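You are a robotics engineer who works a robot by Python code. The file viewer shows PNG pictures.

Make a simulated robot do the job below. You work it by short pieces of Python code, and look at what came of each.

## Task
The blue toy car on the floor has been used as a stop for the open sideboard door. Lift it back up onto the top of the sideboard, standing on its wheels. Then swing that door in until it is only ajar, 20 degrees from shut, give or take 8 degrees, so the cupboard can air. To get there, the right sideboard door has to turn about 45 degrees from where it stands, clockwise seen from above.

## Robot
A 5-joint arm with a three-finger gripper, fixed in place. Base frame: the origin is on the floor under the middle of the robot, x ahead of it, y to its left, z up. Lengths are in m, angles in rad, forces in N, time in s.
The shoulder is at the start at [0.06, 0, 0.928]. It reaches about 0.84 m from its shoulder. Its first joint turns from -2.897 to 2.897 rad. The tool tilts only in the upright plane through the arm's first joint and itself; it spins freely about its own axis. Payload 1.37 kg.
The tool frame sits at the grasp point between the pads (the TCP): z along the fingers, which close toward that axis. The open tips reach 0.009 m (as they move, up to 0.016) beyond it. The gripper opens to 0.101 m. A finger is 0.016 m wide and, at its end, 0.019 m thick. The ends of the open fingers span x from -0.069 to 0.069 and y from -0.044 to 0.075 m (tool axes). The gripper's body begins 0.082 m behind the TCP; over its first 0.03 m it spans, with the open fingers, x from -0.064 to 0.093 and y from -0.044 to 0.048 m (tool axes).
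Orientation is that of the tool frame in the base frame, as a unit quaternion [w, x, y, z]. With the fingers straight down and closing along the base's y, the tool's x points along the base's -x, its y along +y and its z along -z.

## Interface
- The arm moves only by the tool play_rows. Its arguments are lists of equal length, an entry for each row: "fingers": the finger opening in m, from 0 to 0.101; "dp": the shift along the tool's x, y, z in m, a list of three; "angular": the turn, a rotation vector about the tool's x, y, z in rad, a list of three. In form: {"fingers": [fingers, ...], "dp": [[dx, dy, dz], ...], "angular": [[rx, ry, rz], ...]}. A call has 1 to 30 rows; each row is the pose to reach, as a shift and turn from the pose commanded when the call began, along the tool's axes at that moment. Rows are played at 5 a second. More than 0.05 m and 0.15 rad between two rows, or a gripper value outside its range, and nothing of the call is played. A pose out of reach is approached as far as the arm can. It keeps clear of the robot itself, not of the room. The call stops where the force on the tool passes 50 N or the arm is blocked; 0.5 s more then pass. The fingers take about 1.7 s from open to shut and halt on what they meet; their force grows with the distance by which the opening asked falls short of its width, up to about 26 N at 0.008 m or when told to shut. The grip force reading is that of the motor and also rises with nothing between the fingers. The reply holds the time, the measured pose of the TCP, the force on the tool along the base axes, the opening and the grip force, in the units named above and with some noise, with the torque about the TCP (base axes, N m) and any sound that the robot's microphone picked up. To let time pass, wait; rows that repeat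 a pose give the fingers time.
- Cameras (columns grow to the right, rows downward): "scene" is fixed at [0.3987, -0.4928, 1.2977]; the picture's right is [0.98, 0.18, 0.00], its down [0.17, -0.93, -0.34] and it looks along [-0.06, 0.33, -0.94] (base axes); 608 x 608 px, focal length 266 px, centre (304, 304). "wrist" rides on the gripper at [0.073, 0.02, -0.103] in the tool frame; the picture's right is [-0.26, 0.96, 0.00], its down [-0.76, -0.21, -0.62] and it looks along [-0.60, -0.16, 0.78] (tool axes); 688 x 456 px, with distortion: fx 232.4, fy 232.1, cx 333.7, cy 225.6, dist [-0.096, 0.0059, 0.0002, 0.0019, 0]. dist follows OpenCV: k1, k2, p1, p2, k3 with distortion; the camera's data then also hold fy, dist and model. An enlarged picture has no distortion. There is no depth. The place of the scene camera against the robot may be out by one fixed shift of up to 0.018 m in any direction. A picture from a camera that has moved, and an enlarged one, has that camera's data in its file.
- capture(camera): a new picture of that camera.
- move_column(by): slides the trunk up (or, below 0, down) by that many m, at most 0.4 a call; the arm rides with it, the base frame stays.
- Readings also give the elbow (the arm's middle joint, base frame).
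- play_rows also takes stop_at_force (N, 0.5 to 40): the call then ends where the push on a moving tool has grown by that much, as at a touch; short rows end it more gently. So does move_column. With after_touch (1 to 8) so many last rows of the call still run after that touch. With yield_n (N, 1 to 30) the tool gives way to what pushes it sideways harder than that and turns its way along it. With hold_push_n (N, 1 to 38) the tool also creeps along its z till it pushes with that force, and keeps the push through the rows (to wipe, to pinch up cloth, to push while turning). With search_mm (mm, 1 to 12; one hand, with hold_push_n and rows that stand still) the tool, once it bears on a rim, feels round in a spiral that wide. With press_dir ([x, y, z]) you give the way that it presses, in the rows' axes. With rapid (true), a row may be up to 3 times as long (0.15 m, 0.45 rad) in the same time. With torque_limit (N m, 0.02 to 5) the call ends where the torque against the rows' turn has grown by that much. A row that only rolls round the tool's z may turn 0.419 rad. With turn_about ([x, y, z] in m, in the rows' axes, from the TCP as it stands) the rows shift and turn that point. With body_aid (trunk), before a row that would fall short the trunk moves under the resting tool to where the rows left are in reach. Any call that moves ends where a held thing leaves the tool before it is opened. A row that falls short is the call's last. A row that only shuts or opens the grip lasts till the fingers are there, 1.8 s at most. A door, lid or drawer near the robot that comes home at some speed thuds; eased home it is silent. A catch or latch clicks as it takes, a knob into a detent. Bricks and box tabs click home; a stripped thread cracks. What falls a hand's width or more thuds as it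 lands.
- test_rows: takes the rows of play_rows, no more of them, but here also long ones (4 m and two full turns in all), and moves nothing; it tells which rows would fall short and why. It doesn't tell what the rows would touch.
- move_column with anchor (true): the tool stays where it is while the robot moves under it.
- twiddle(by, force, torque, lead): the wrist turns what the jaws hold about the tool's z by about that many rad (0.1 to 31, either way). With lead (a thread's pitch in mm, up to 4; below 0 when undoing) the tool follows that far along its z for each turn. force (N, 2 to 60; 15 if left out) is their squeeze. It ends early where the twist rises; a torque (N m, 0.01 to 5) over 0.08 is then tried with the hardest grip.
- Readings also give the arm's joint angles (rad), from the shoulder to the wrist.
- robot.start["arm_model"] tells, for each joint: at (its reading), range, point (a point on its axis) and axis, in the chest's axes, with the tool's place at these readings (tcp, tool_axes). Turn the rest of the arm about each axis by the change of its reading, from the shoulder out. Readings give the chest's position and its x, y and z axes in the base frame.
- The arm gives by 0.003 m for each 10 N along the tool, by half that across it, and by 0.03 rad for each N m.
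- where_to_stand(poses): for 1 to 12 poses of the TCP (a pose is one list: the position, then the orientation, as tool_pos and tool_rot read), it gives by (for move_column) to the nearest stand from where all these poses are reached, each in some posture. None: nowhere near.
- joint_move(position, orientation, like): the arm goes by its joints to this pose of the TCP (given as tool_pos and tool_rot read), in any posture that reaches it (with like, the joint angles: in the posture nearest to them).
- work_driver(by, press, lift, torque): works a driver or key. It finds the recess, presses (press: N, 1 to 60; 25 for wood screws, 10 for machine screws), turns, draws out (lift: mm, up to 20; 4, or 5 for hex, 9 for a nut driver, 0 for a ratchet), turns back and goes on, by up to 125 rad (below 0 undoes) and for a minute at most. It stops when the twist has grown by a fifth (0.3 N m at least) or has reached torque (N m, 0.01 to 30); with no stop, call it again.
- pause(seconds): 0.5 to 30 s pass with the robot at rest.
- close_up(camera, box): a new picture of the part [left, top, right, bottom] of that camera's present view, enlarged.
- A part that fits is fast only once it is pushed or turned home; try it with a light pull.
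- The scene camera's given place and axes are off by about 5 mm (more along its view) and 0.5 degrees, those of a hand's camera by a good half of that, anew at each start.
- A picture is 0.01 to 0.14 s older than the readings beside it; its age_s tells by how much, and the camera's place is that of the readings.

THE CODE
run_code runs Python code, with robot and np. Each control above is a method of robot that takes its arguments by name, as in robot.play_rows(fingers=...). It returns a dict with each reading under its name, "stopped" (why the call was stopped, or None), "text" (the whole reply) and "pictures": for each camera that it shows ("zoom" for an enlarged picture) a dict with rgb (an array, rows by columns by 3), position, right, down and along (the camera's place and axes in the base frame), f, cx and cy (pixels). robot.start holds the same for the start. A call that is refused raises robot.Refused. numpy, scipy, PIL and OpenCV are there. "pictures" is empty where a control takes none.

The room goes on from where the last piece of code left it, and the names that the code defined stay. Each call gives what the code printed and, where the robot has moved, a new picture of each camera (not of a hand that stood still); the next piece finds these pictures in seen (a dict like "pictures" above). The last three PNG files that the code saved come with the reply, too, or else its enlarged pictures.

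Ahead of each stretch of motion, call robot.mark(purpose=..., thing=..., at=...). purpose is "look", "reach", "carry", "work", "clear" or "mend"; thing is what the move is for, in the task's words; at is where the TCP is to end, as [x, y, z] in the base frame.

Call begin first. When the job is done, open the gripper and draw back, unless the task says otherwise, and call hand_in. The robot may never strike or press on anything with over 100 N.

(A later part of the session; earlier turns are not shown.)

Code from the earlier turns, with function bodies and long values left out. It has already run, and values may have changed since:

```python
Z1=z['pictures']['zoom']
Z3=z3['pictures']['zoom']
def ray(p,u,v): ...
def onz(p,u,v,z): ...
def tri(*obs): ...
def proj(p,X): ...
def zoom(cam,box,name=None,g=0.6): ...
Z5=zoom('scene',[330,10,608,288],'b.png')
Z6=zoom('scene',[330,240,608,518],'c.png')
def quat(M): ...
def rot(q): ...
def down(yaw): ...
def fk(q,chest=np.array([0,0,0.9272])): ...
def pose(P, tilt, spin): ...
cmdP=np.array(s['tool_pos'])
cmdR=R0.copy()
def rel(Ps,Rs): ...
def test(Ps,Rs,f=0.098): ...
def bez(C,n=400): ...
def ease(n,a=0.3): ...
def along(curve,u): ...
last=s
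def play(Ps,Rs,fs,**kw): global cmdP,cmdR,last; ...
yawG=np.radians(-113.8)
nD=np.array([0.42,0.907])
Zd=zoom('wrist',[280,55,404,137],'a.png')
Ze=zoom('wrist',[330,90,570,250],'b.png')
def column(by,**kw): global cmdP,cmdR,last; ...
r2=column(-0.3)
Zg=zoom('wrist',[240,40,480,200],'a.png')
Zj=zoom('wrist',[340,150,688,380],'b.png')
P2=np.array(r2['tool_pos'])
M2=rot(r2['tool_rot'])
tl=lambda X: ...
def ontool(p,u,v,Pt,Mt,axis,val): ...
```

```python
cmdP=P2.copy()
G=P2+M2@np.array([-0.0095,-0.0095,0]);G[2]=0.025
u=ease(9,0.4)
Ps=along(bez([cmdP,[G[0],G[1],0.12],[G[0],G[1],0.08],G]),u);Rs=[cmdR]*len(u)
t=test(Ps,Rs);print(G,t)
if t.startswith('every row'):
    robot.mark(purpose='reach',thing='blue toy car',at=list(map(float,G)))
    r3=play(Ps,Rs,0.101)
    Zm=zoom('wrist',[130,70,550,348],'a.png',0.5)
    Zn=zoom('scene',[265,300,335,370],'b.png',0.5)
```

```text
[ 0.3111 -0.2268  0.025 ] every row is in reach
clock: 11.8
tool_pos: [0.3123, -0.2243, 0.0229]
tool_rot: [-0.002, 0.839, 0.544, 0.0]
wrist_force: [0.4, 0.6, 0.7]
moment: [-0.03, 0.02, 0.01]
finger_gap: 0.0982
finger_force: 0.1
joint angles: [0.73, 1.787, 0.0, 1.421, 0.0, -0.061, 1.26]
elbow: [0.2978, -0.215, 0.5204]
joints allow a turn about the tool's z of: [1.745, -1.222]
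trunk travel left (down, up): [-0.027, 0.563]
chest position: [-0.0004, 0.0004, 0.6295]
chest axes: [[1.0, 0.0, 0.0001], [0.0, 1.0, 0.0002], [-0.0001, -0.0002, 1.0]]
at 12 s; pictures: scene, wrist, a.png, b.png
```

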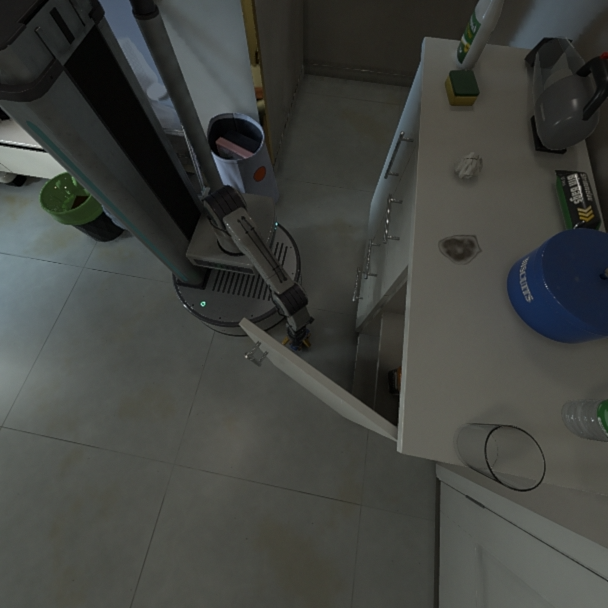

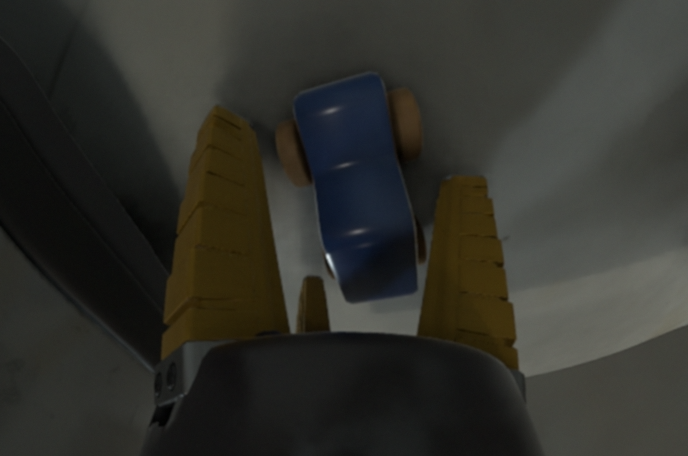

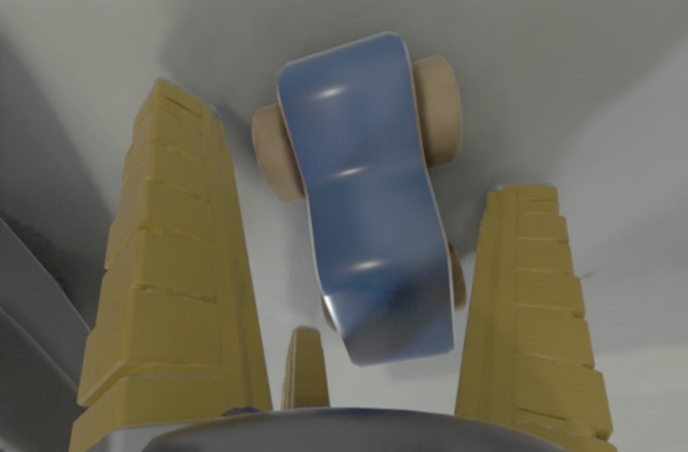

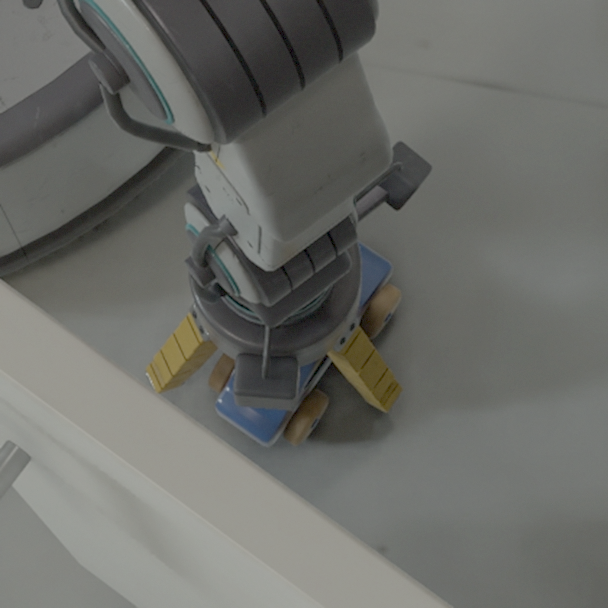

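```python
robot.mark(purpose='reach',thing='blue toy car',at=list(map(float,G)))
r4=play([cmdP]*2,[cmdR]*2,0.03)
Zo=zoom('wrist',[130,70,550,348],'a.png',0.5)
Zp=zoom('scene',[265,300,335,370],'b.png',0.5)
```

```text
clock: 13.4
tool_pos: [0.3121, -0.2243, 0.0234]
tool_rot: [-0.001, 0.839, 0.545, -0.001]
wrist_force: [0.6, -0.3, 0.1]
mean force: [0.06, -0.09, 0.2]
moment: [0.06, 0.01, 0.0]
finger_gap: 0.069
finger_force: 23.7
joint angles: [0.73, 1.785, 0.0, 1.429, 0.0, -0.072, 1.26]
elbow: [0.2997, -0.2135, 0.5248]
joints allow a turn about the tool's z of: [1.745, -1.222]
trunk travel left (down, up): [-0.027, 0.563]
chest position: [-0.0004, 0.0004, 0.6295]
chest axes: [[1.0, 0.0, 0.0002], [0.0, 1.0, 0.0002], [-0.0002, -0.0002, 1.0]]
at 13 s; pictures: scene, wrist, a.png, b.png
```

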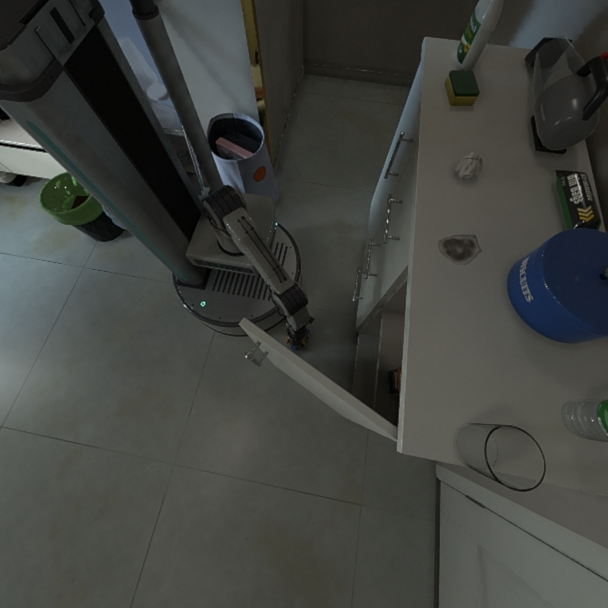

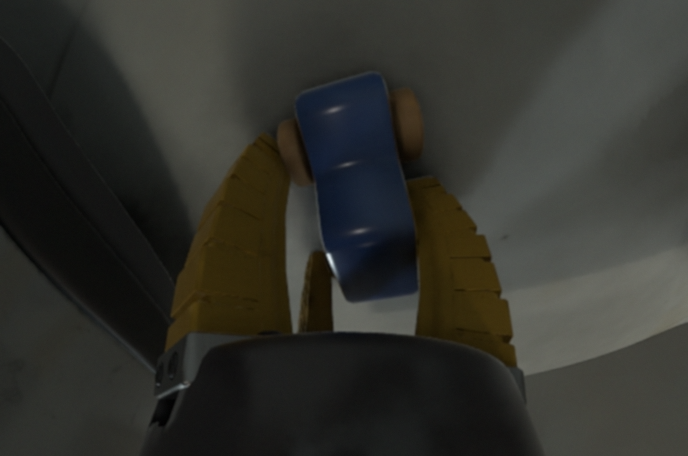

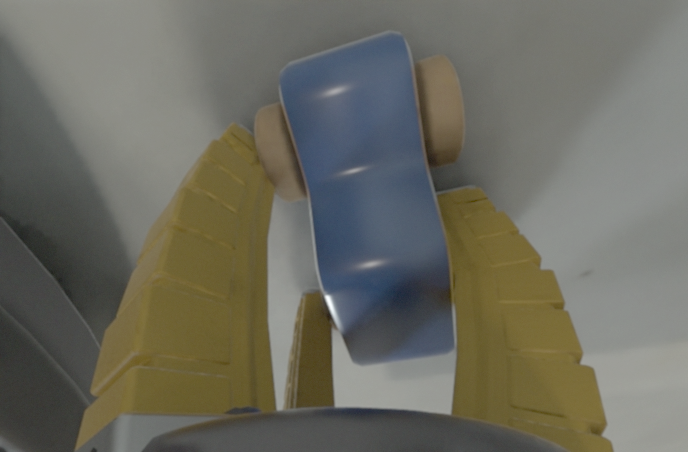

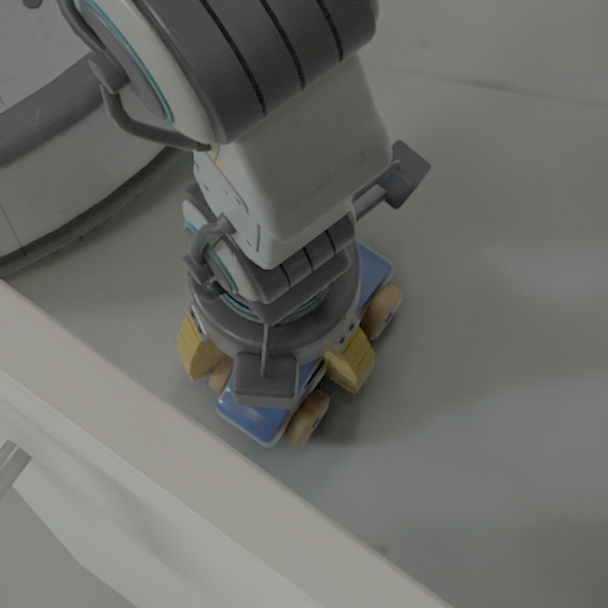

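```python
robot.mark(purpose='carry',thing='blue toy car',at=[0.635,-0.02,0.825])
u=ease(7,0.45)
B=cmdP+np.array([0.008,0.012,0.11])
Ps=along(bez([cmdP,cmdP+[0,0,0.05],B]),u)
r5=play(Ps,[cmdR]*len(u),0.03)
Zq=zoom('wrist',[130,70,550,348],'a.png',0.5)
```

```text
clock: 15.2
tool_pos: [0.3171, -0.2129, 0.1346]
tool_rot: [0.0, 0.839, 0.545, 0.0]
wrist_force: [0.6, -0.4, -1.3]
moment: [0.0, 0.02, 0.01]
finger_gap: 0.069
finger_force: 24.2
joint angles: [0.693, 1.454, 0.0, 1.84, 0.0, -0.152, 1.297]
elbow: [0.3207, -0.2207, 0.6384]
joints allow a turn about the tool's z of: [1.571, -1.222]
trunk travel left (down, up): [-0.027, 0.563]
chest position: [-0.0004, 0.0004, 0.6295]
chest axes: [[1.0, 0.0, 0.0001], [0.0, 1.0, 0.0002], [-0.0001, -0.0002, 1.0]]
at 15 s; pictures: scene, wrist, a.png
```

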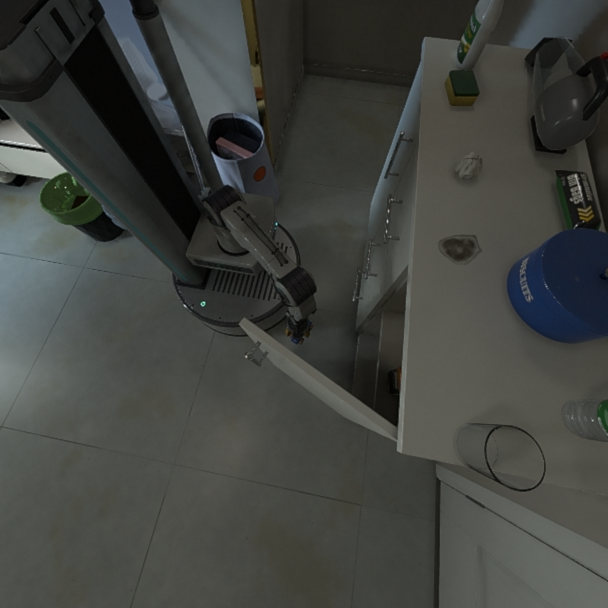

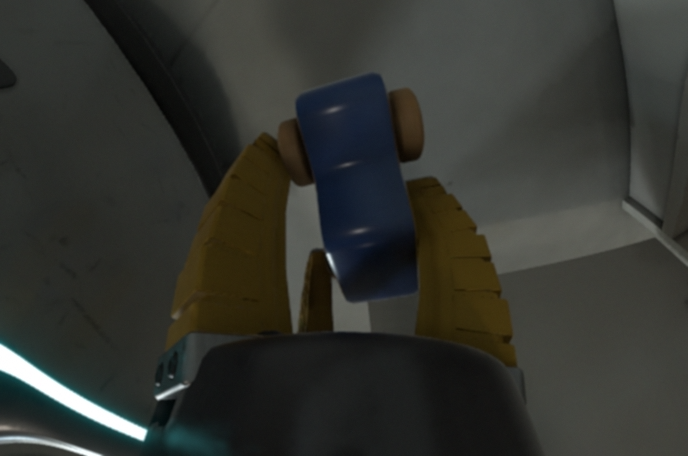

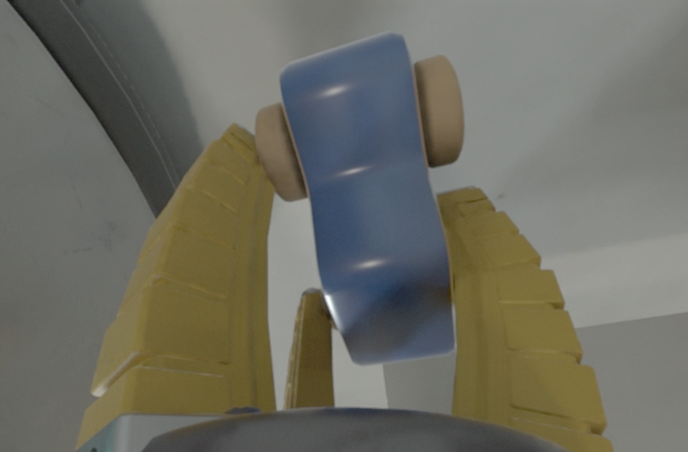

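```python
robot.mark(purpose='carry',thing='blue toy car',at=[0.635,-0.02,0.825])
r6=column(0.4)
W6=seen['wrist']
Zr=zoom('wrist',[340,0,688,230],'a.png',0.5)
Zs=zoom('scene',[370,130,520,280],'b.png',0.6)
```

```text
clock: 21.2
tool_pos: [0.3169, -0.2135, 0.534]
tool_rot: [0.0, 0.839, 0.545, 0.0]
wrist_force: [0.3, 0.3, -0.8]
moment: [0.0, 0.05, 0.01]
finger_gap: 0.069
finger_force: 23.9
joint angles: [0.693, 1.445, 0.0, 1.848, 0.0, -0.15, 1.295]
elbow: [0.319, -0.2158, 1.0323]
trunk travel left (down, up): [-0.427, 0.163]
chest position: [-0.0006, 0.0012, 1.026]
chest axes: [[1.0, 0.0, 0.0001], [0.0, 1.0, 0.0001], [-0.0001, -0.0001, 1.0]]
at 21 s; pictures: scene, wrist, a.png, b.png
```

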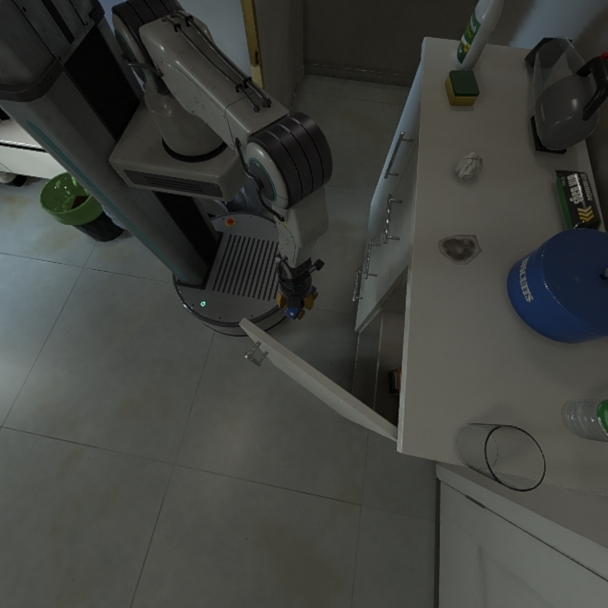

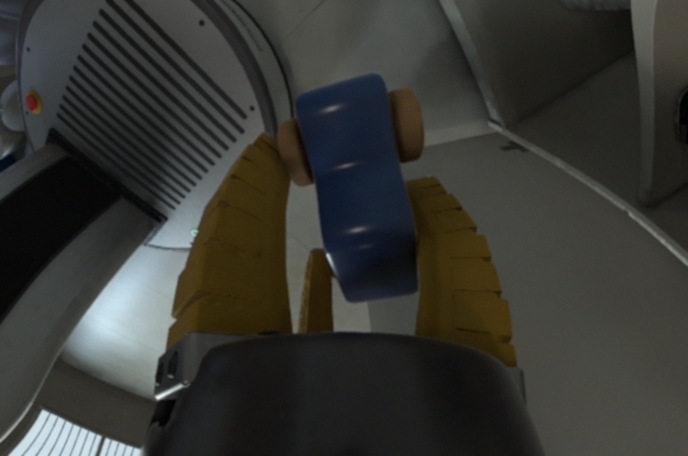

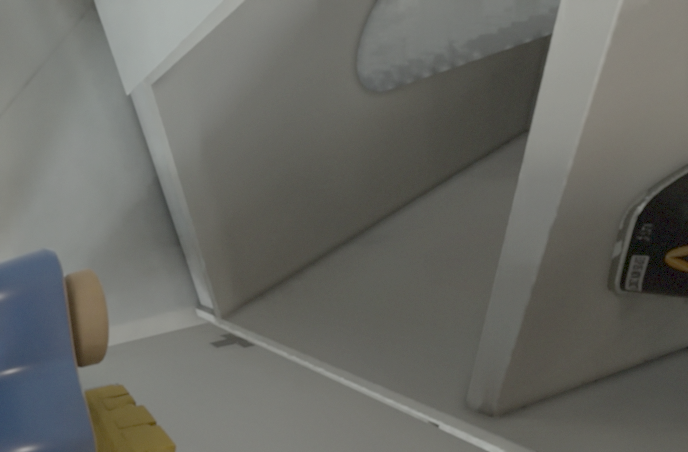

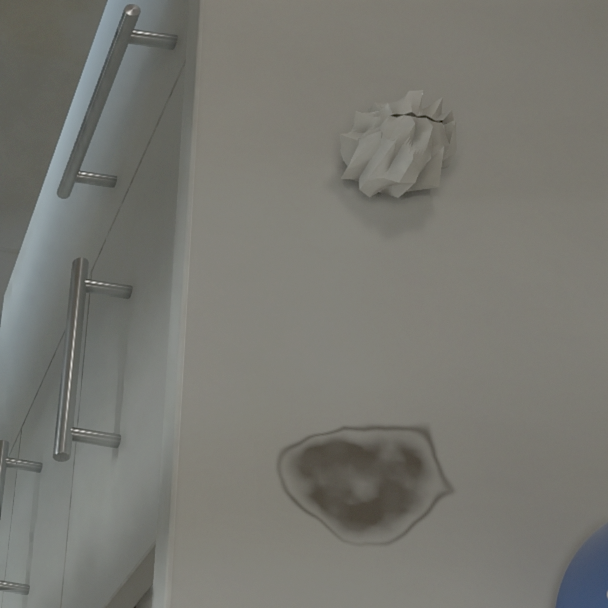

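```python
H=np.array([0.633,-0.03,0.875])
cmdP=np.array(r6['tool_pos'])
u=ease(26)
Ps=along(bez([cmdP,[0.335,-0.19,0.80],[0.37,-0.15,0.97],[0.57,-0.055,0.95],H]),u)
Rs=[down(yawG+(np.radians(-90)-yawG)*x) for x in u]
print(Ps)
t=test(list(Ps)+[np.array([0.635,-0.03,0.81])],Rs+[Rs[-1]],0.03);print(t)
if t.startswith('every row'):
    robot.mark(purpose='carry',thing='blue toy car',at=[0.635,-0.03,0.825])
    r7=play(Ps,Rs,0.03)
    Zt=zoom('wrist',[130,0,550,278],'a.png',0.7)
    Zu=zoom('scene',[370,130,520,280],'b.png',0.6)
```

```text
[[ 0.3172 -0.2132  0.5378]
 [ 0.3178 -0.2123  0.5476]
 [ 0.319  -0.2108  0.563 ]
 [ 0.3206 -0.2088  0.5834]
 [ 0.3229 -0.2061  0.6081]
 [ 0.3259 -0.2028  0.6359]
 [ 0.3298 -0.1988  0.6658]
 [ 0.3346 -0.1941  0.6964]
 [ 0.3407 -0.1887  0.7268]
 [ 0.3482 -0.1826  0.7567]
 [ 0.3574 -0.1755  0.7859]
 [ 0.3689 -0.1673  0.814 ]
 [ 0.3829 -0.158   0.8405]
 [ 0.3999 -0.1473  0.8647]
 [ 0.42   -0.1352  0.8856]
 [ 0.4431 -0.1221  0.9024]
 [ 0.4686 -0.1082  0.9143]
 [ 0.4958 -0.094   0.921 ]
 [ 0.5238 -0.08    0.9226]
 [ 0.5509 -0.0668  0.9196]
 [ 0.5755 -0.0552  0.9128]
 [ 0.5965 -0.0456  0.9035]
 [ 0.6128 -0.0384  0.8935]
 [ 0.6241 -0.0336  0.8842]
 [ 0.6307 -0.0309  0.8776]
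 [ 0.633  -0.03    0.875 ]]
every row is in reach
clock: 26.9
tool_pos: [0.6337, -0.0288, 0.8741]
tool_rot: [0.001, 0.708, 0.706, 0.001]
wrist_force: [-0.6, 0.5, -0.9]
moment: [0.02, 0.05, -0.04]
finger_gap: 0.069
finger_force: 24.0
joint angles: [0.052, 1.063, 0.0, 0.831, 0.0, 1.246, 1.524]
elbow: [0.3717, -0.0178, 1.1563]
joints allow a turn about the tool's z of: [1.396, -4.538]
trunk travel left (down, up): [-0.427, 0.163]
chest position: [0.0018, 0.0019, 1.0276]
chest axes: [[1.0, 0.0, -0.0006], [0.0, 1.0, -0.0006], [0.0006, 0.0006, 1.0]]
at 27 s; pictures: scene, wrist, a.png, b.png
```

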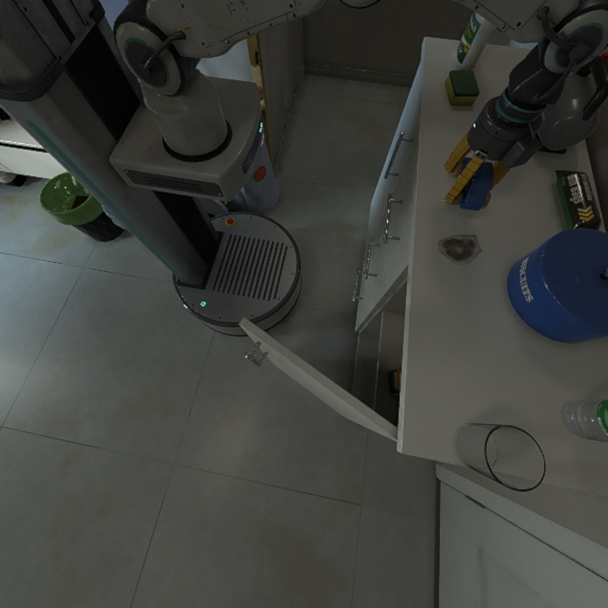

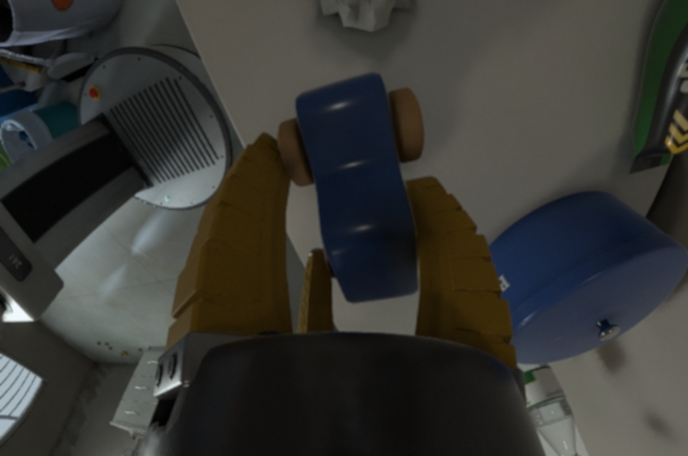

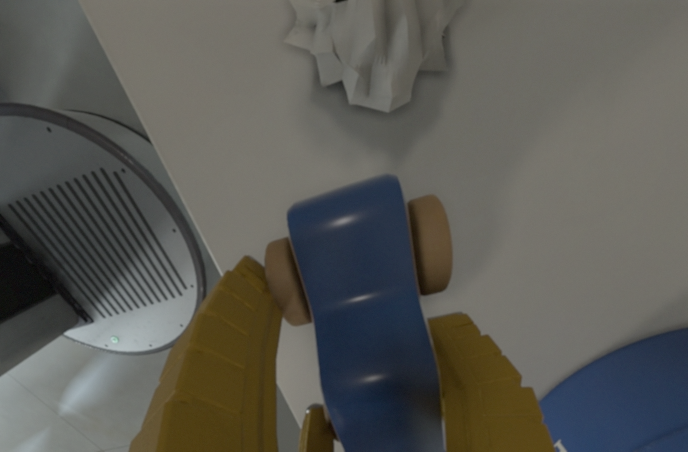

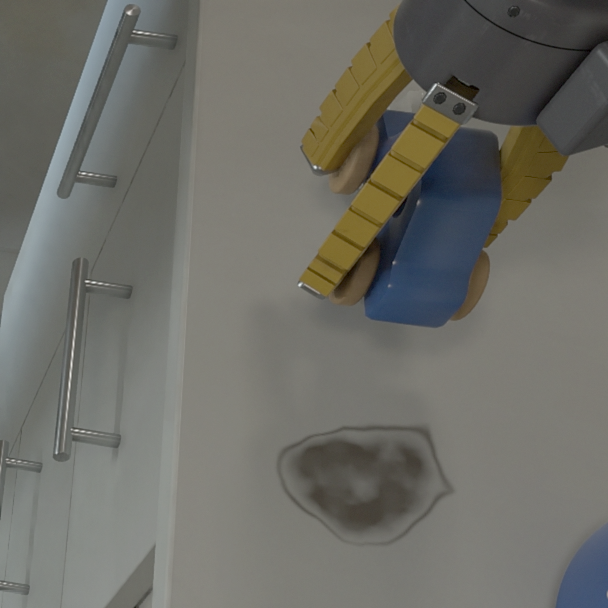

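```python
W7=seen['wrist']
for a,b in [((388,111),(367,198)),((446,70),(398,197)),((285,41),(341,179))]:
    print(tri((Zt,*a),(Zs,*b)),onz(Zt,*a,0.81))
for zz in (0.78,0.79,0.8,0.81):
    print(zz,onz(Zt,80,0,zz),onz(Zt,222,272,zz),onz(Zs,190,250,zz),onz(Zs,176,500,zz))
print('knob',tri((W7,611,331),(Z6,606,73)))
print('bag corner',tri((W7,629,172),(Z5,519,490)))
```

```text
(array([0.6757, 0.0519, 0.8087]), [0.0037432610202069584, 0.003743261020207141]) [0.6791 0.0505 0.81  ]
(array([0.6976, 0.0583, 0.8074]), [0.006660758392100641, 0.0066607583921004035]) [0.7036 0.0564 0.81  ]
(array([0.6521, 0.0766, 0.8042]), [0.010051068587520945, 0.010051068587521026]) [0.644 0.081 0.81 ]
0.78 [0.5619 0.1217 0.78  ] [0.5621 0.0011 0.78  ] [0.5829 0.0248 0.78  ] [ 0.5823 -0.1493  0.78  ]
0.79 [0.5665 0.1179 0.79  ] [0.5667 0.0033 0.79  ] [0.5794 0.0148 0.79  ] [ 0.5787 -0.156   0.79  ]
0.8 [0.5712 0.114  0.8   ] [0.5714 0.0056 0.8   ] [0.5758 0.0048 0.8   ] [ 0.5752 -0.1626  0.8   ]
0.81 [0.5758 0.1102 0.81  ] [0.576  0.0078 0.81  ] [ 0.5722 -0.0052  0.81  ] [ 0.5716 -0.1693  0.81  ]
knob (array([ 0.8579, -0.2086,  0.9008]), [0.0013009390169729618, 0.0013009390169728707])
bag corner (array([ 0.8753, -0.0788,  0.8296]), [0.00025474177105123144, 0.0002547417710511411])
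at 27 s; pictures: none, as the robot has not moved
```

```python
zs=np.r_[np.arange(0.870,0.834,-0.005),np.arange(0.832,0.807,-0.0025)]
Ps=[np.array([0.633+0.003*min(1,(i+1)/6),-0.03-0.003*min(1,(i+1)/6),zz]) for i,zz in enumerate(zs)]
robot.mark(purpose='carry',thing='blue toy car',at=[0.636,-0.033,0.824])
r8=play(Ps,[cmdR]*len(Ps),0.03,stop_at_force=3.0)
Zv=zoom('scene',[410,150,510,250],'a.png',0.6)
```

```text
clock: 30.2
tool_pos: [0.6375, -0.0326, 0.8227]
tool_rot: [0.001, 0.708, 0.706, 0.001]
wrist_force: [0.6, -0.7, -2.2]
moment: [0.01, 0.04, 0.02]
finger_gap: 0.069
finger_force: 23.6
joint angles: [0.058, 1.145, 0.0, 0.845, 0.0, 1.15, 1.517]
elbow: [0.3821, -0.0204, 1.1363]
joints allow a turn about the tool's z of: [1.396, -4.363]
trunk travel left (down, up): [-0.426, 0.164]
chest position: [0.0019, 0.0019, 1.0275]
chest axes: [[1.0, 0.0, -0.0007], [0.0, 1.0, -0.0006], [0.0007, 0.0006, 1.0]]
stopped in row 14: the force on the tool changed by as much as was asked; the commanded pose now lies on the row's line, as far along as the tool got
at 30 s; pictures: scene, wrist, a.png
```

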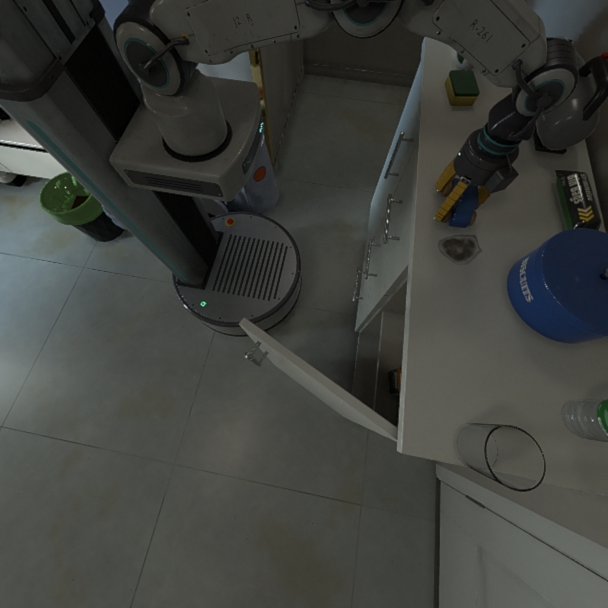

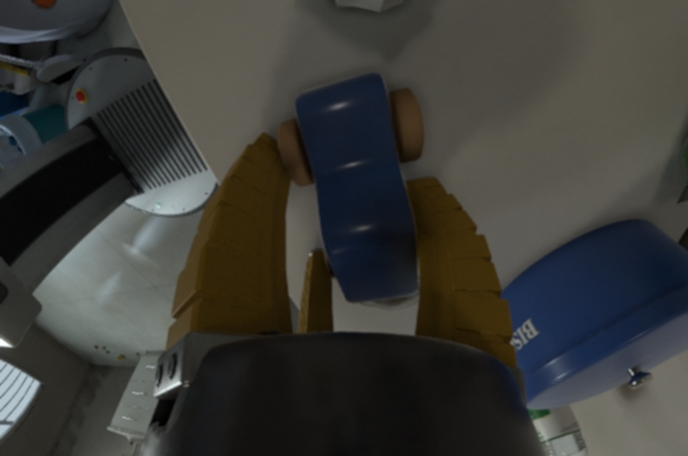

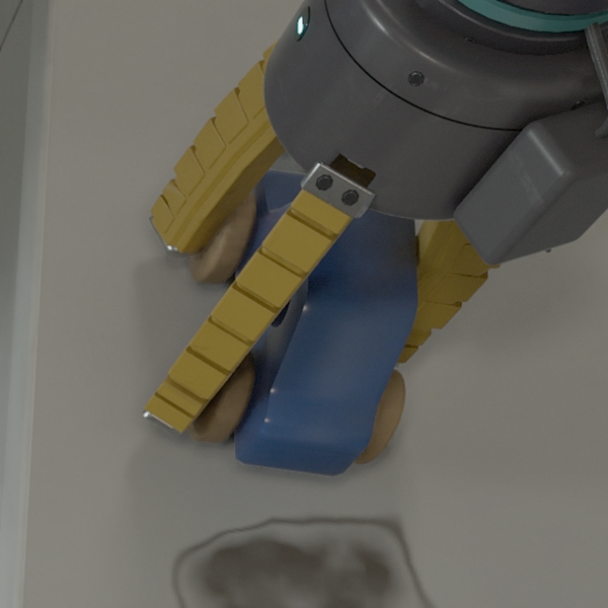

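```python
cmdR=down(np.radians(-90));cmdP=np.array([0.636,-0.033,0.8227])
robot.mark(purpose='clear',thing='blue toy car',at=[0.636,-0.033,0.823])
r9=play([cmdP],[cmdR],0.101)
Zw=zoom('scene',[230,300,410,480],'a.png',0.5)
Zx=zoom('scene',[230,305,300,375],'b.png',0.5)
Zy=zoom('scene',[345,390,415,460],'c.png',0.5)
zt=0.777
for n,uv in [('outer tip',(27,133)),('outer hinge',(508,490)),('inner tip',(44,115)),('inner hinge',(510,452))]:
    print(n,onz(Z1,*uv,zt))
print('handle top',onz(Z1,50,229,0.745))
print('low inner free',tri((Ze,47,265),(Zj,23,212),(Z3,292,157)))
print('low inner hinge',tri((Ze,477,172),(Zj,470,143),(Zr,212,323)),onz(Zj,470,143,0.085),onz(Ze,477,172,0.085))
print('side panel low',tri((Ze,446,154),(Zj,397,104),(Zr,197,315)))
```

```text
clock: 31.3
tool_pos: [0.638, -0.0321, 0.8222]
tool_rot: [0.001, 0.708, 0.706, 0.001]
wrist_force: [1.3, -0.3, -0.1]
mean force: [-0.03, 0.2, -0.02]
moment: [-0.01, 0.01, -0.01]
finger_gap: 0.0989
finger_force: 0.1
joint angles: [0.058, 1.148, 0.0, 0.838, 0.0, 1.154, 1.518]
elbow: [0.3813, -0.0188, 1.131]
joints allow a turn about the tool's z of: [1.396, -4.363]
trunk travel left (down, up): [-0.426, 0.164]
chest position: [0.0018, 0.0019, 1.0276]
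chest axes: [[1.0, 0.0, -0.0006], [0.0, 1.0, -0.0006], [0.0006, 0.0006, 1.0]]
outer tip [ 0.243  -0.3751  0.777 ]
outer hinge [ 0.5719 -0.5314  0.777 ]
inner tip [ 0.2509 -0.3609  0.777 ]
inner hinge [ 0.5718 -0.5111  0.777 ]
handle top [ 0.2664 -0.4304  0.745 ]
low inner free (array([ 0.2493, -0.3625,  0.0808]), [0.0025898302411428847, 0.0024508415679304414, 0.0038834601904257676])
low inner hinge (array([ 0.5871, -0.5327,  0.0703]), [0.0018311679148068044, 0.0006113687932512239, 0.0016500969392168384]) [ 0.5704 -0.5053  0.085 ] [ 0.5797 -0.5195  0.085 ]
side panel low (array([ 0.5951, -0.542 ,  0.004 ]), [0.0006986852023323925, 0.00042427899593581347, 0.0007020045212660194])
at 31 s; pictures: scene, wrist, a.png, b.png, c.png
```

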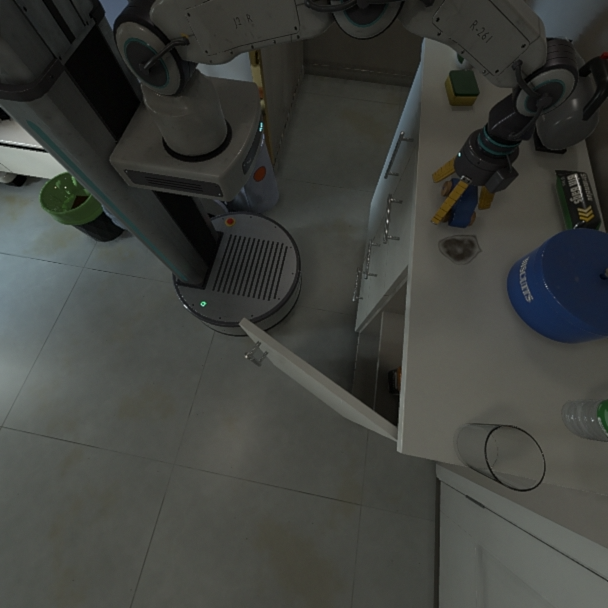

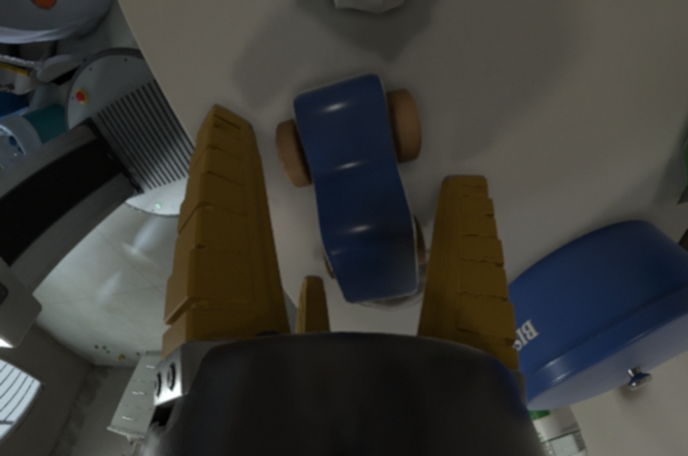

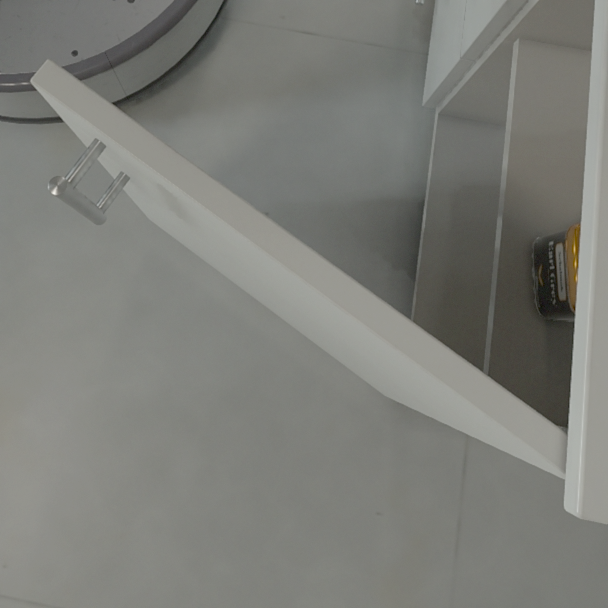

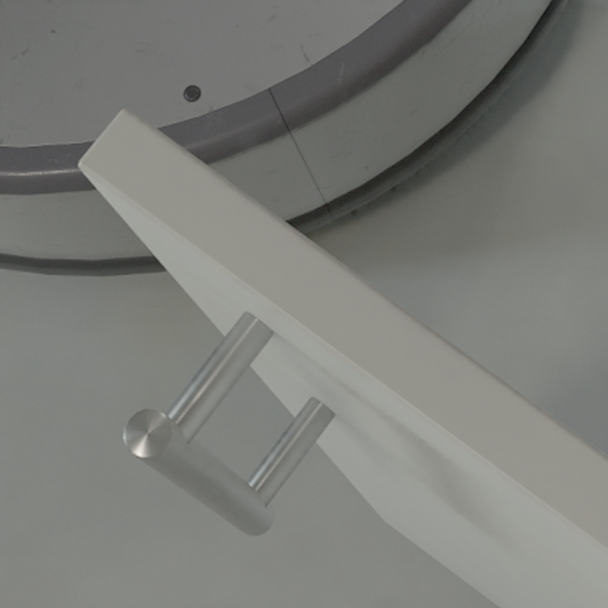

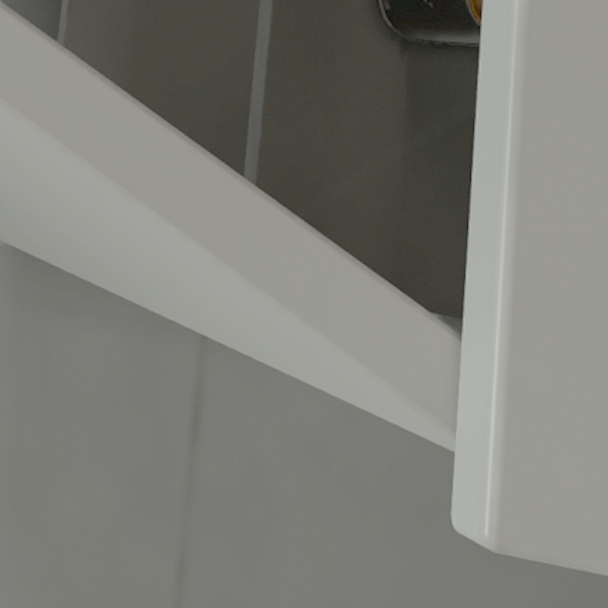

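```python
from scipy.interpolate import BSpline
def bsp(C,k=2,n=600):
    C=np.array(C,float);m=len(C);t=np.r_[[0]*k,np.linspace(0,1,m-k+1),[1]*k]
    return BSpline(t,C,k)(np.linspace(0,1,n))
HG=np.array([0.577,-0.536])
def doorpt(deg,s_,off,z):
    a=np.radians(deg);p=HG+s_*np.array([-np.sin(a),np.cos(a)])+off*np.array([-np.cos(a),-np.sin(a)]);return np.array([p[0],p[1],z])
D0=doorpt(64.6,0.25,0.055,0.752)
c=bsp([cmdP,cmdP+[0,0,0.03],cmdP+[0,0,0.10],[0.50,-0.24,0.92],[D0[0],D0[1],0.89],D0+[0,0,0.03],D0])
u=ease(28)
Ps=along(c,u)
w=np.clip((u-0.15)/0.7,0,1)
Rs=[down(np.radians(-90+4.6*x)) for x in w]
fs=0.101*(1-np.clip((u-0.25)/0.45,0,1))
print(np.c_[Ps,fs,(Ps[:,:2]-[0.242,-0.377])@nD])
t=test(Ps,Rs);print(t)
if t.startswith('every row'):
    robot.mark(purpose='reach',thing='right sideboard door',at=list(map(float,D0)))
    r10=play(Ps,Rs,fs)
    Zv=zoom('scene',[410,150,510,250],'a.png',0.6)
    Zz=zoom('wrist',[100,50,588,373],'b.png',0.6)
```

```text
[[ 0.636  -0.033   0.8265  0.101   0.4775]
 [ 0.636  -0.033   0.8362  0.101   0.4775]
 [ 0.636  -0.033   0.8516  0.101   0.4775]
 [ 0.636  -0.033   0.8721  0.101   0.4775]
 [ 0.6347 -0.035   0.8967  0.101   0.4751]
 [ 0.6219 -0.0545  0.9121  0.101   0.452 ]
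 [ 0.6051 -0.08    0.9184  0.101   0.4219]
 [ 0.5872 -0.1073  0.9209  0.101   0.3896]
 [ 0.5689 -0.1351  0.9214  0.0957  0.3567]
 [ 0.5506 -0.1628  0.9208  0.0855  0.3239]
 [ 0.5321 -0.1904  0.9198  0.0753  0.2911]
 [ 0.5134 -0.2179  0.9183  0.0651  0.2583]
 [ 0.4946 -0.2452  0.9165  0.0549  0.2256]
 [ 0.4756 -0.2724  0.9143  0.0447  0.193 ]
 [ 0.4565 -0.2995  0.9118  0.0346  0.1604]
 [ 0.4373 -0.3265  0.9089  0.0244  0.1278]
 [ 0.418  -0.3534  0.9057  0.0142  0.0953]
 [ 0.3987 -0.3801  0.9019  0.004   0.0629]
 [ 0.3795 -0.4067  0.8963  0.      0.0308]
 [ 0.3606 -0.4327  0.8879  0.     -0.0007]
 [ 0.3431 -0.457   0.8748  0.     -0.0301]
 [ 0.3301 -0.4749  0.8534  0.     -0.0518]
 [ 0.3276 -0.4784  0.8257  0.     -0.0561]
 [ 0.3276 -0.4784  0.8008  0.     -0.0561]
 [ 0.3276 -0.4784  0.7804  0.     -0.0561]
 [ 0.3276 -0.4784  0.7652  0.     -0.0561]
 [ 0.3276 -0.4784  0.7556  0.     -0.0561]
 [ 0.3276 -0.4784  0.752   0.     -0.0561]]
every row is in reach
clock: 38.0
tool_pos: [0.3277, -0.4789, 0.7542]
tool_rot: [0.0, 0.68, 0.733, 0.001]
wrist_force: [-0.3, 1.3, -0.2]
moment: [0.05, 0.02, 0.0]
finger_gap: 0.0
finger_force: 23.1
joint angles: [1.058, 1.155, 0.0, 1.107, 0.0, 0.878, 0.438]
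elbow: [0.218, -0.2838, 1.1326]
joints allow a turn about the tool's z of: [2.443, -3.316]
trunk travel left (down, up): [-0.426, 0.164]
chest position: [-0.0002, -0.0011, 1.0265]
chest axes: [[1.0, 0.0, 0.0003], [0.0, 1.0, 0.0007], [-0.0003, -0.0007, 1.0]]
at 38 s; pictures: scene, wrist, a.png, b.png
```

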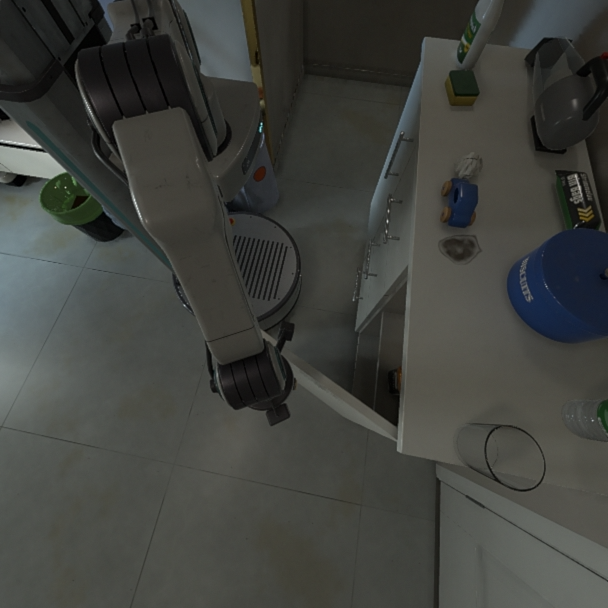

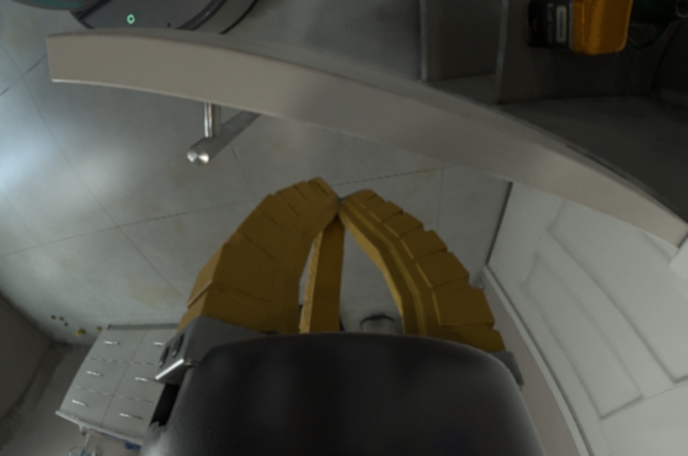

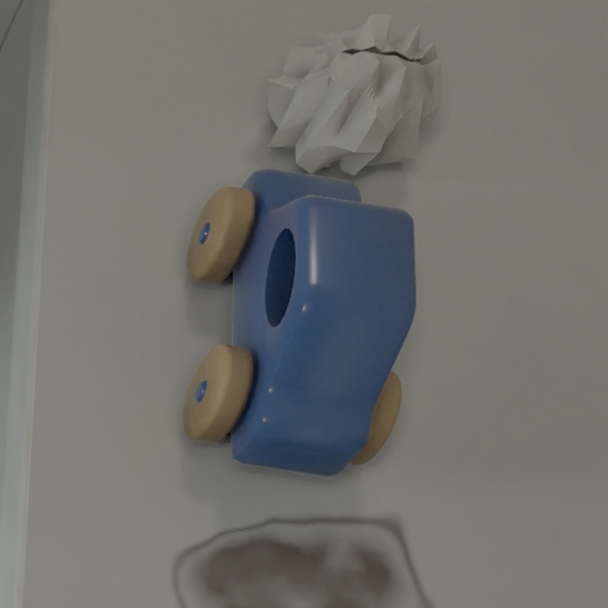

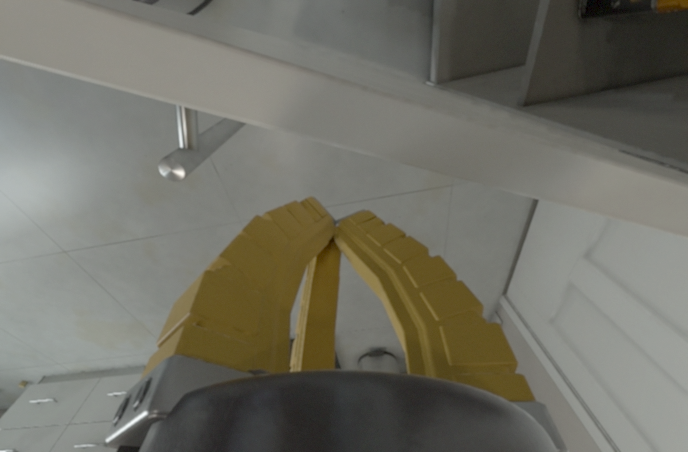

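```python
W10=seen['wrist']
print('tip',tri((W10,51,80),(Zx,79,165)))
a_,b_=onz(Zz,0,59,0.777),onz(Zz,687,236,0.777);print(a_,b_,np.degrees(np.arctan2(b_[0]-a_[0],a_[1]-b_[1])))
gap=(a_[:2]-np.array(r10['tool_pos'])[:2])@nD;print('TCP to face',gap)
if abs(gap-0.056)<0.01:
    C=[cmdP,doorpt(64.6,0.25,0.04,0.752)]+[doorpt(d,0.25,0.025,0.752) for d in np.linspace(64.6,20,60)]
    C=np.array(C);u=ease(30,0.2);Ps=along(C,u)
    L=np.r_[0,np.cumsum(np.linalg.norm(np.diff(C,axis=0),axis=1))]
    ang=np.interp(u*L[-1],L,np.r_[64.6,64.6,np.linspace(64.6,20,60)])
    Rs=[down(np.radians(-150+d)) for d in ang]
    t=test(Ps,Rs,0.0);print(t)
    if t.startswith('every row'):
        robot.mark(purpose='work',thing='right sideboard door',at=list(map(float,Ps[-1])))
        r11=play(Ps,Rs,0.0,stop_at_force=20)
        Zz2=zoom('wrist',[100,50,588,373],'b.png',0.6)
        Zz3=zoom('scene',[250,250,460,460],'a.png',0.6)
```

```text
tip (array([ 0.2443, -0.3786,  0.7796]), [0.002412415354467803, 0.002412415354467842])
[ 0.2604 -0.39    0.777 ] [ 0.4684 -0.4865  0.777 ] 65.10679577883889
TCP to face 0.052345454202889934
every row is in reach
clock: 48.0
tool_pos: [0.4693, -0.31, 0.7546]
tool_rot: [0.001, 0.905, 0.425, 0.001]
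wrist_force: [-0.5, 1.2, 0.9]
moment: [-0.02, 0.0, -0.01]
finger_gap: 0.0
finger_force: 22.1
joint angles: [0.648, 1.056, 0.0, 1.36, 0.0, 0.724, 1.616]
elbow: [0.3086, -0.1888, 1.1623]
joints allow a turn about the tool's z of: [1.396, -4.538]
trunk travel left (down, up): [-0.426, 0.164]
chest position: [0.0002, 0.0001, 1.0261]
chest axes: [[1.0, 0.0, -0.0001], [0.0, 1.0, 0.0002], [0.0001, -0.0002, 1.0]]
at 48 s; pictures: scene, wrist, b.png, a.png
```

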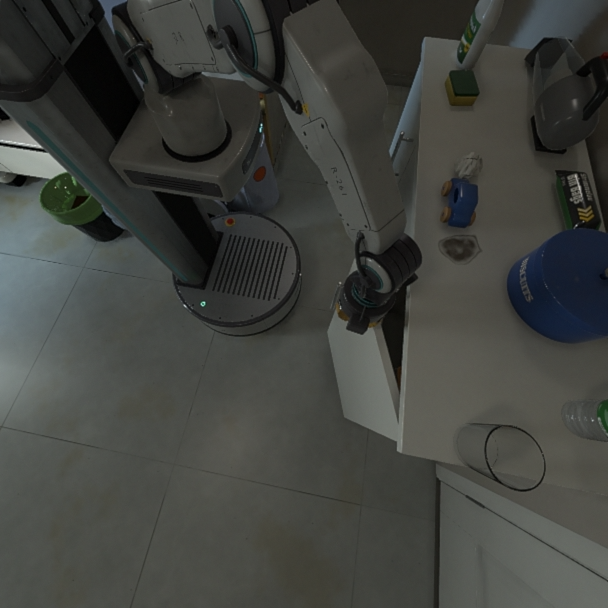

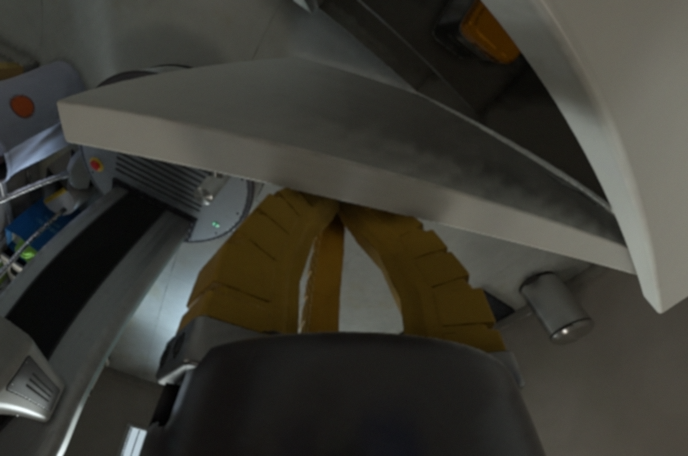

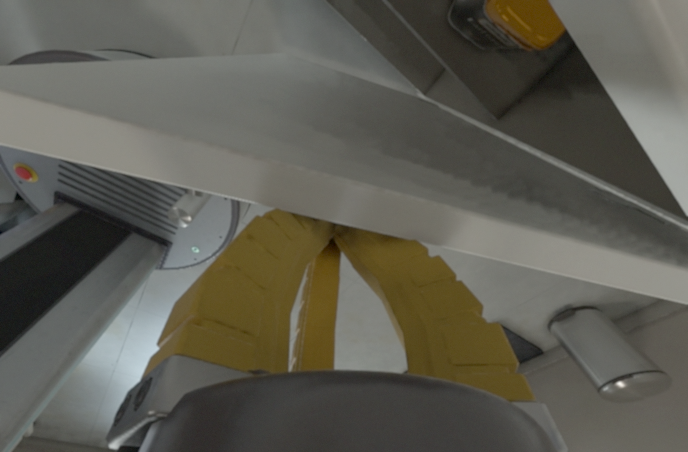

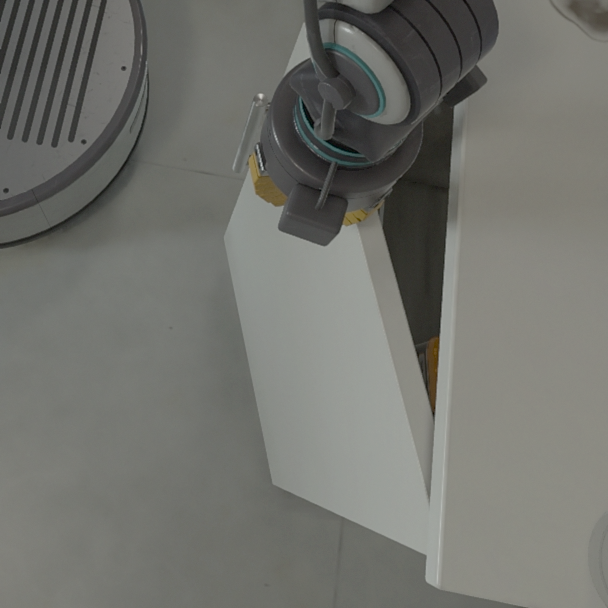

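```python
def angle(p,a,b,z):
    a_,b_=onz(p,*a,z),onz(p,*b,z);return np.degrees(np.arctan2(b_[0]-a_[0],a_[1]-b_[1]))
aw=angle(Zz2,(0,145),(687,304),0.777);asn=angle(Zz3,(224,238),(273,484),0.08);af=angle(Zz3,(453,110),(426,575),0.78)
print('wrist',aw,'scene low edge',asn,'front edge',af)
if abs(aw-20)<4:
    E=doorpt(20,0.25,0.17,0.93)
    u=ease(12,0.4)
    Ps=along(bez([cmdP,doorpt(20,0.25,0.08,0.77),E]),u)
    fs=0.101*np.clip((u-0.2)/0.6,0,1)
    t=test(Ps,[cmdR]*len(u));print(t)
    if t.startswith('every row'):
        robot.mark(purpose='clear',thing='right sideboard door',at=list(map(float,E)))
        r12=play(Ps,[cmdR]*len(u),fs)
        Zz4=zoom('scene',[250,240,470,460],'a.png',0.6)
        Zz5=zoom('scene',[330,10,608,288],'b.png',0.6)
```

```text
wrist 19.816180925537864 scene low edge 19.79214132049702 front edge 0.03593165000256919
every row is in reach
clock: 50.9
tool_pos: [0.3318, -0.3592, 0.9311]
tool_rot: [0.003, 0.907, 0.422, 0.001]
wrist_force: [-0.8, 0.8, 1.2]
moment: [0.01, 0.01, 0.03]
finger_gap: 0.0988
finger_force: 0.0
joint angles: [0.922, 0.579, 0.0, 1.607, 0.0, 0.949, 1.349]
elbow: [0.1879, -0.1713, 1.2898]
joints allow a turn about the tool's z of: [1.571, -4.363]
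trunk travel left (down, up): [-0.426, 0.164]
chest position: [-0.0003, 0.0, 1.0261]
chest axes: [[1.0, 0.0, 0.0003], [0.0, 1.0, 0.0003], [-0.0003, -0.0003, 1.0]]
at 51 s; pictures: scene, wrist, a.png, b.png
```

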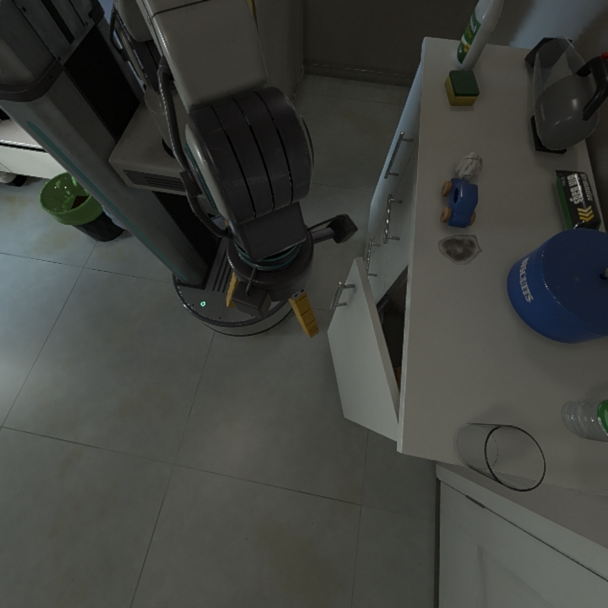

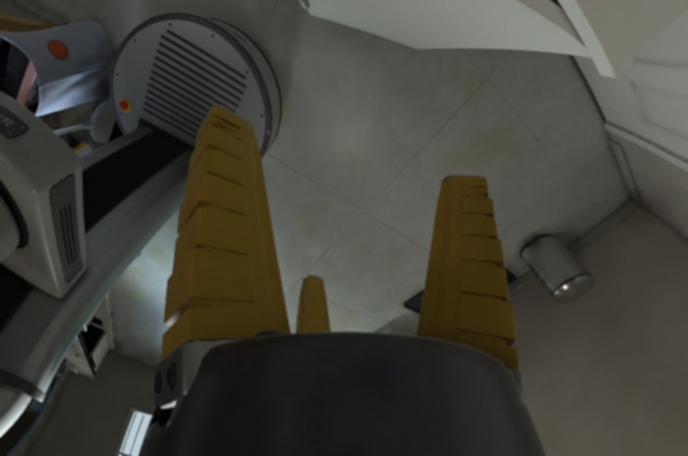

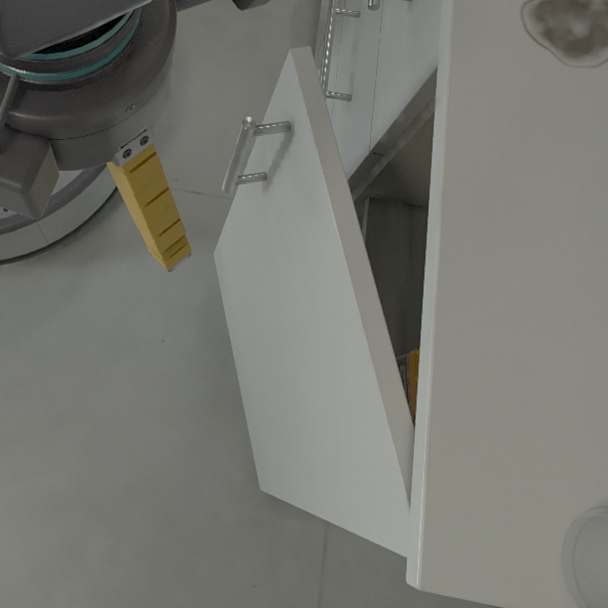

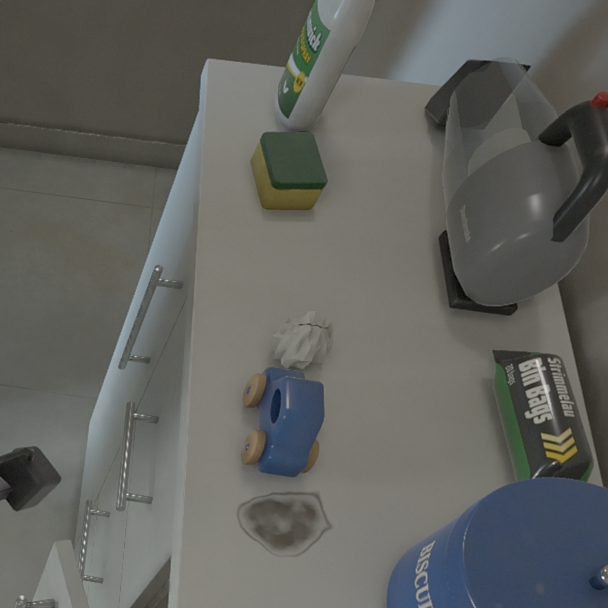

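```python
print(angle(Zz4,(291,50),(409,510),0.777),angle(Zz4,(214,254),(260,489),0.08))
```

```text
19.601540475915233 19.595290215898128
at 51 s; pictures: none, as the robot has not moved
```

Request:
hand_in()

```text
Handed in.
```

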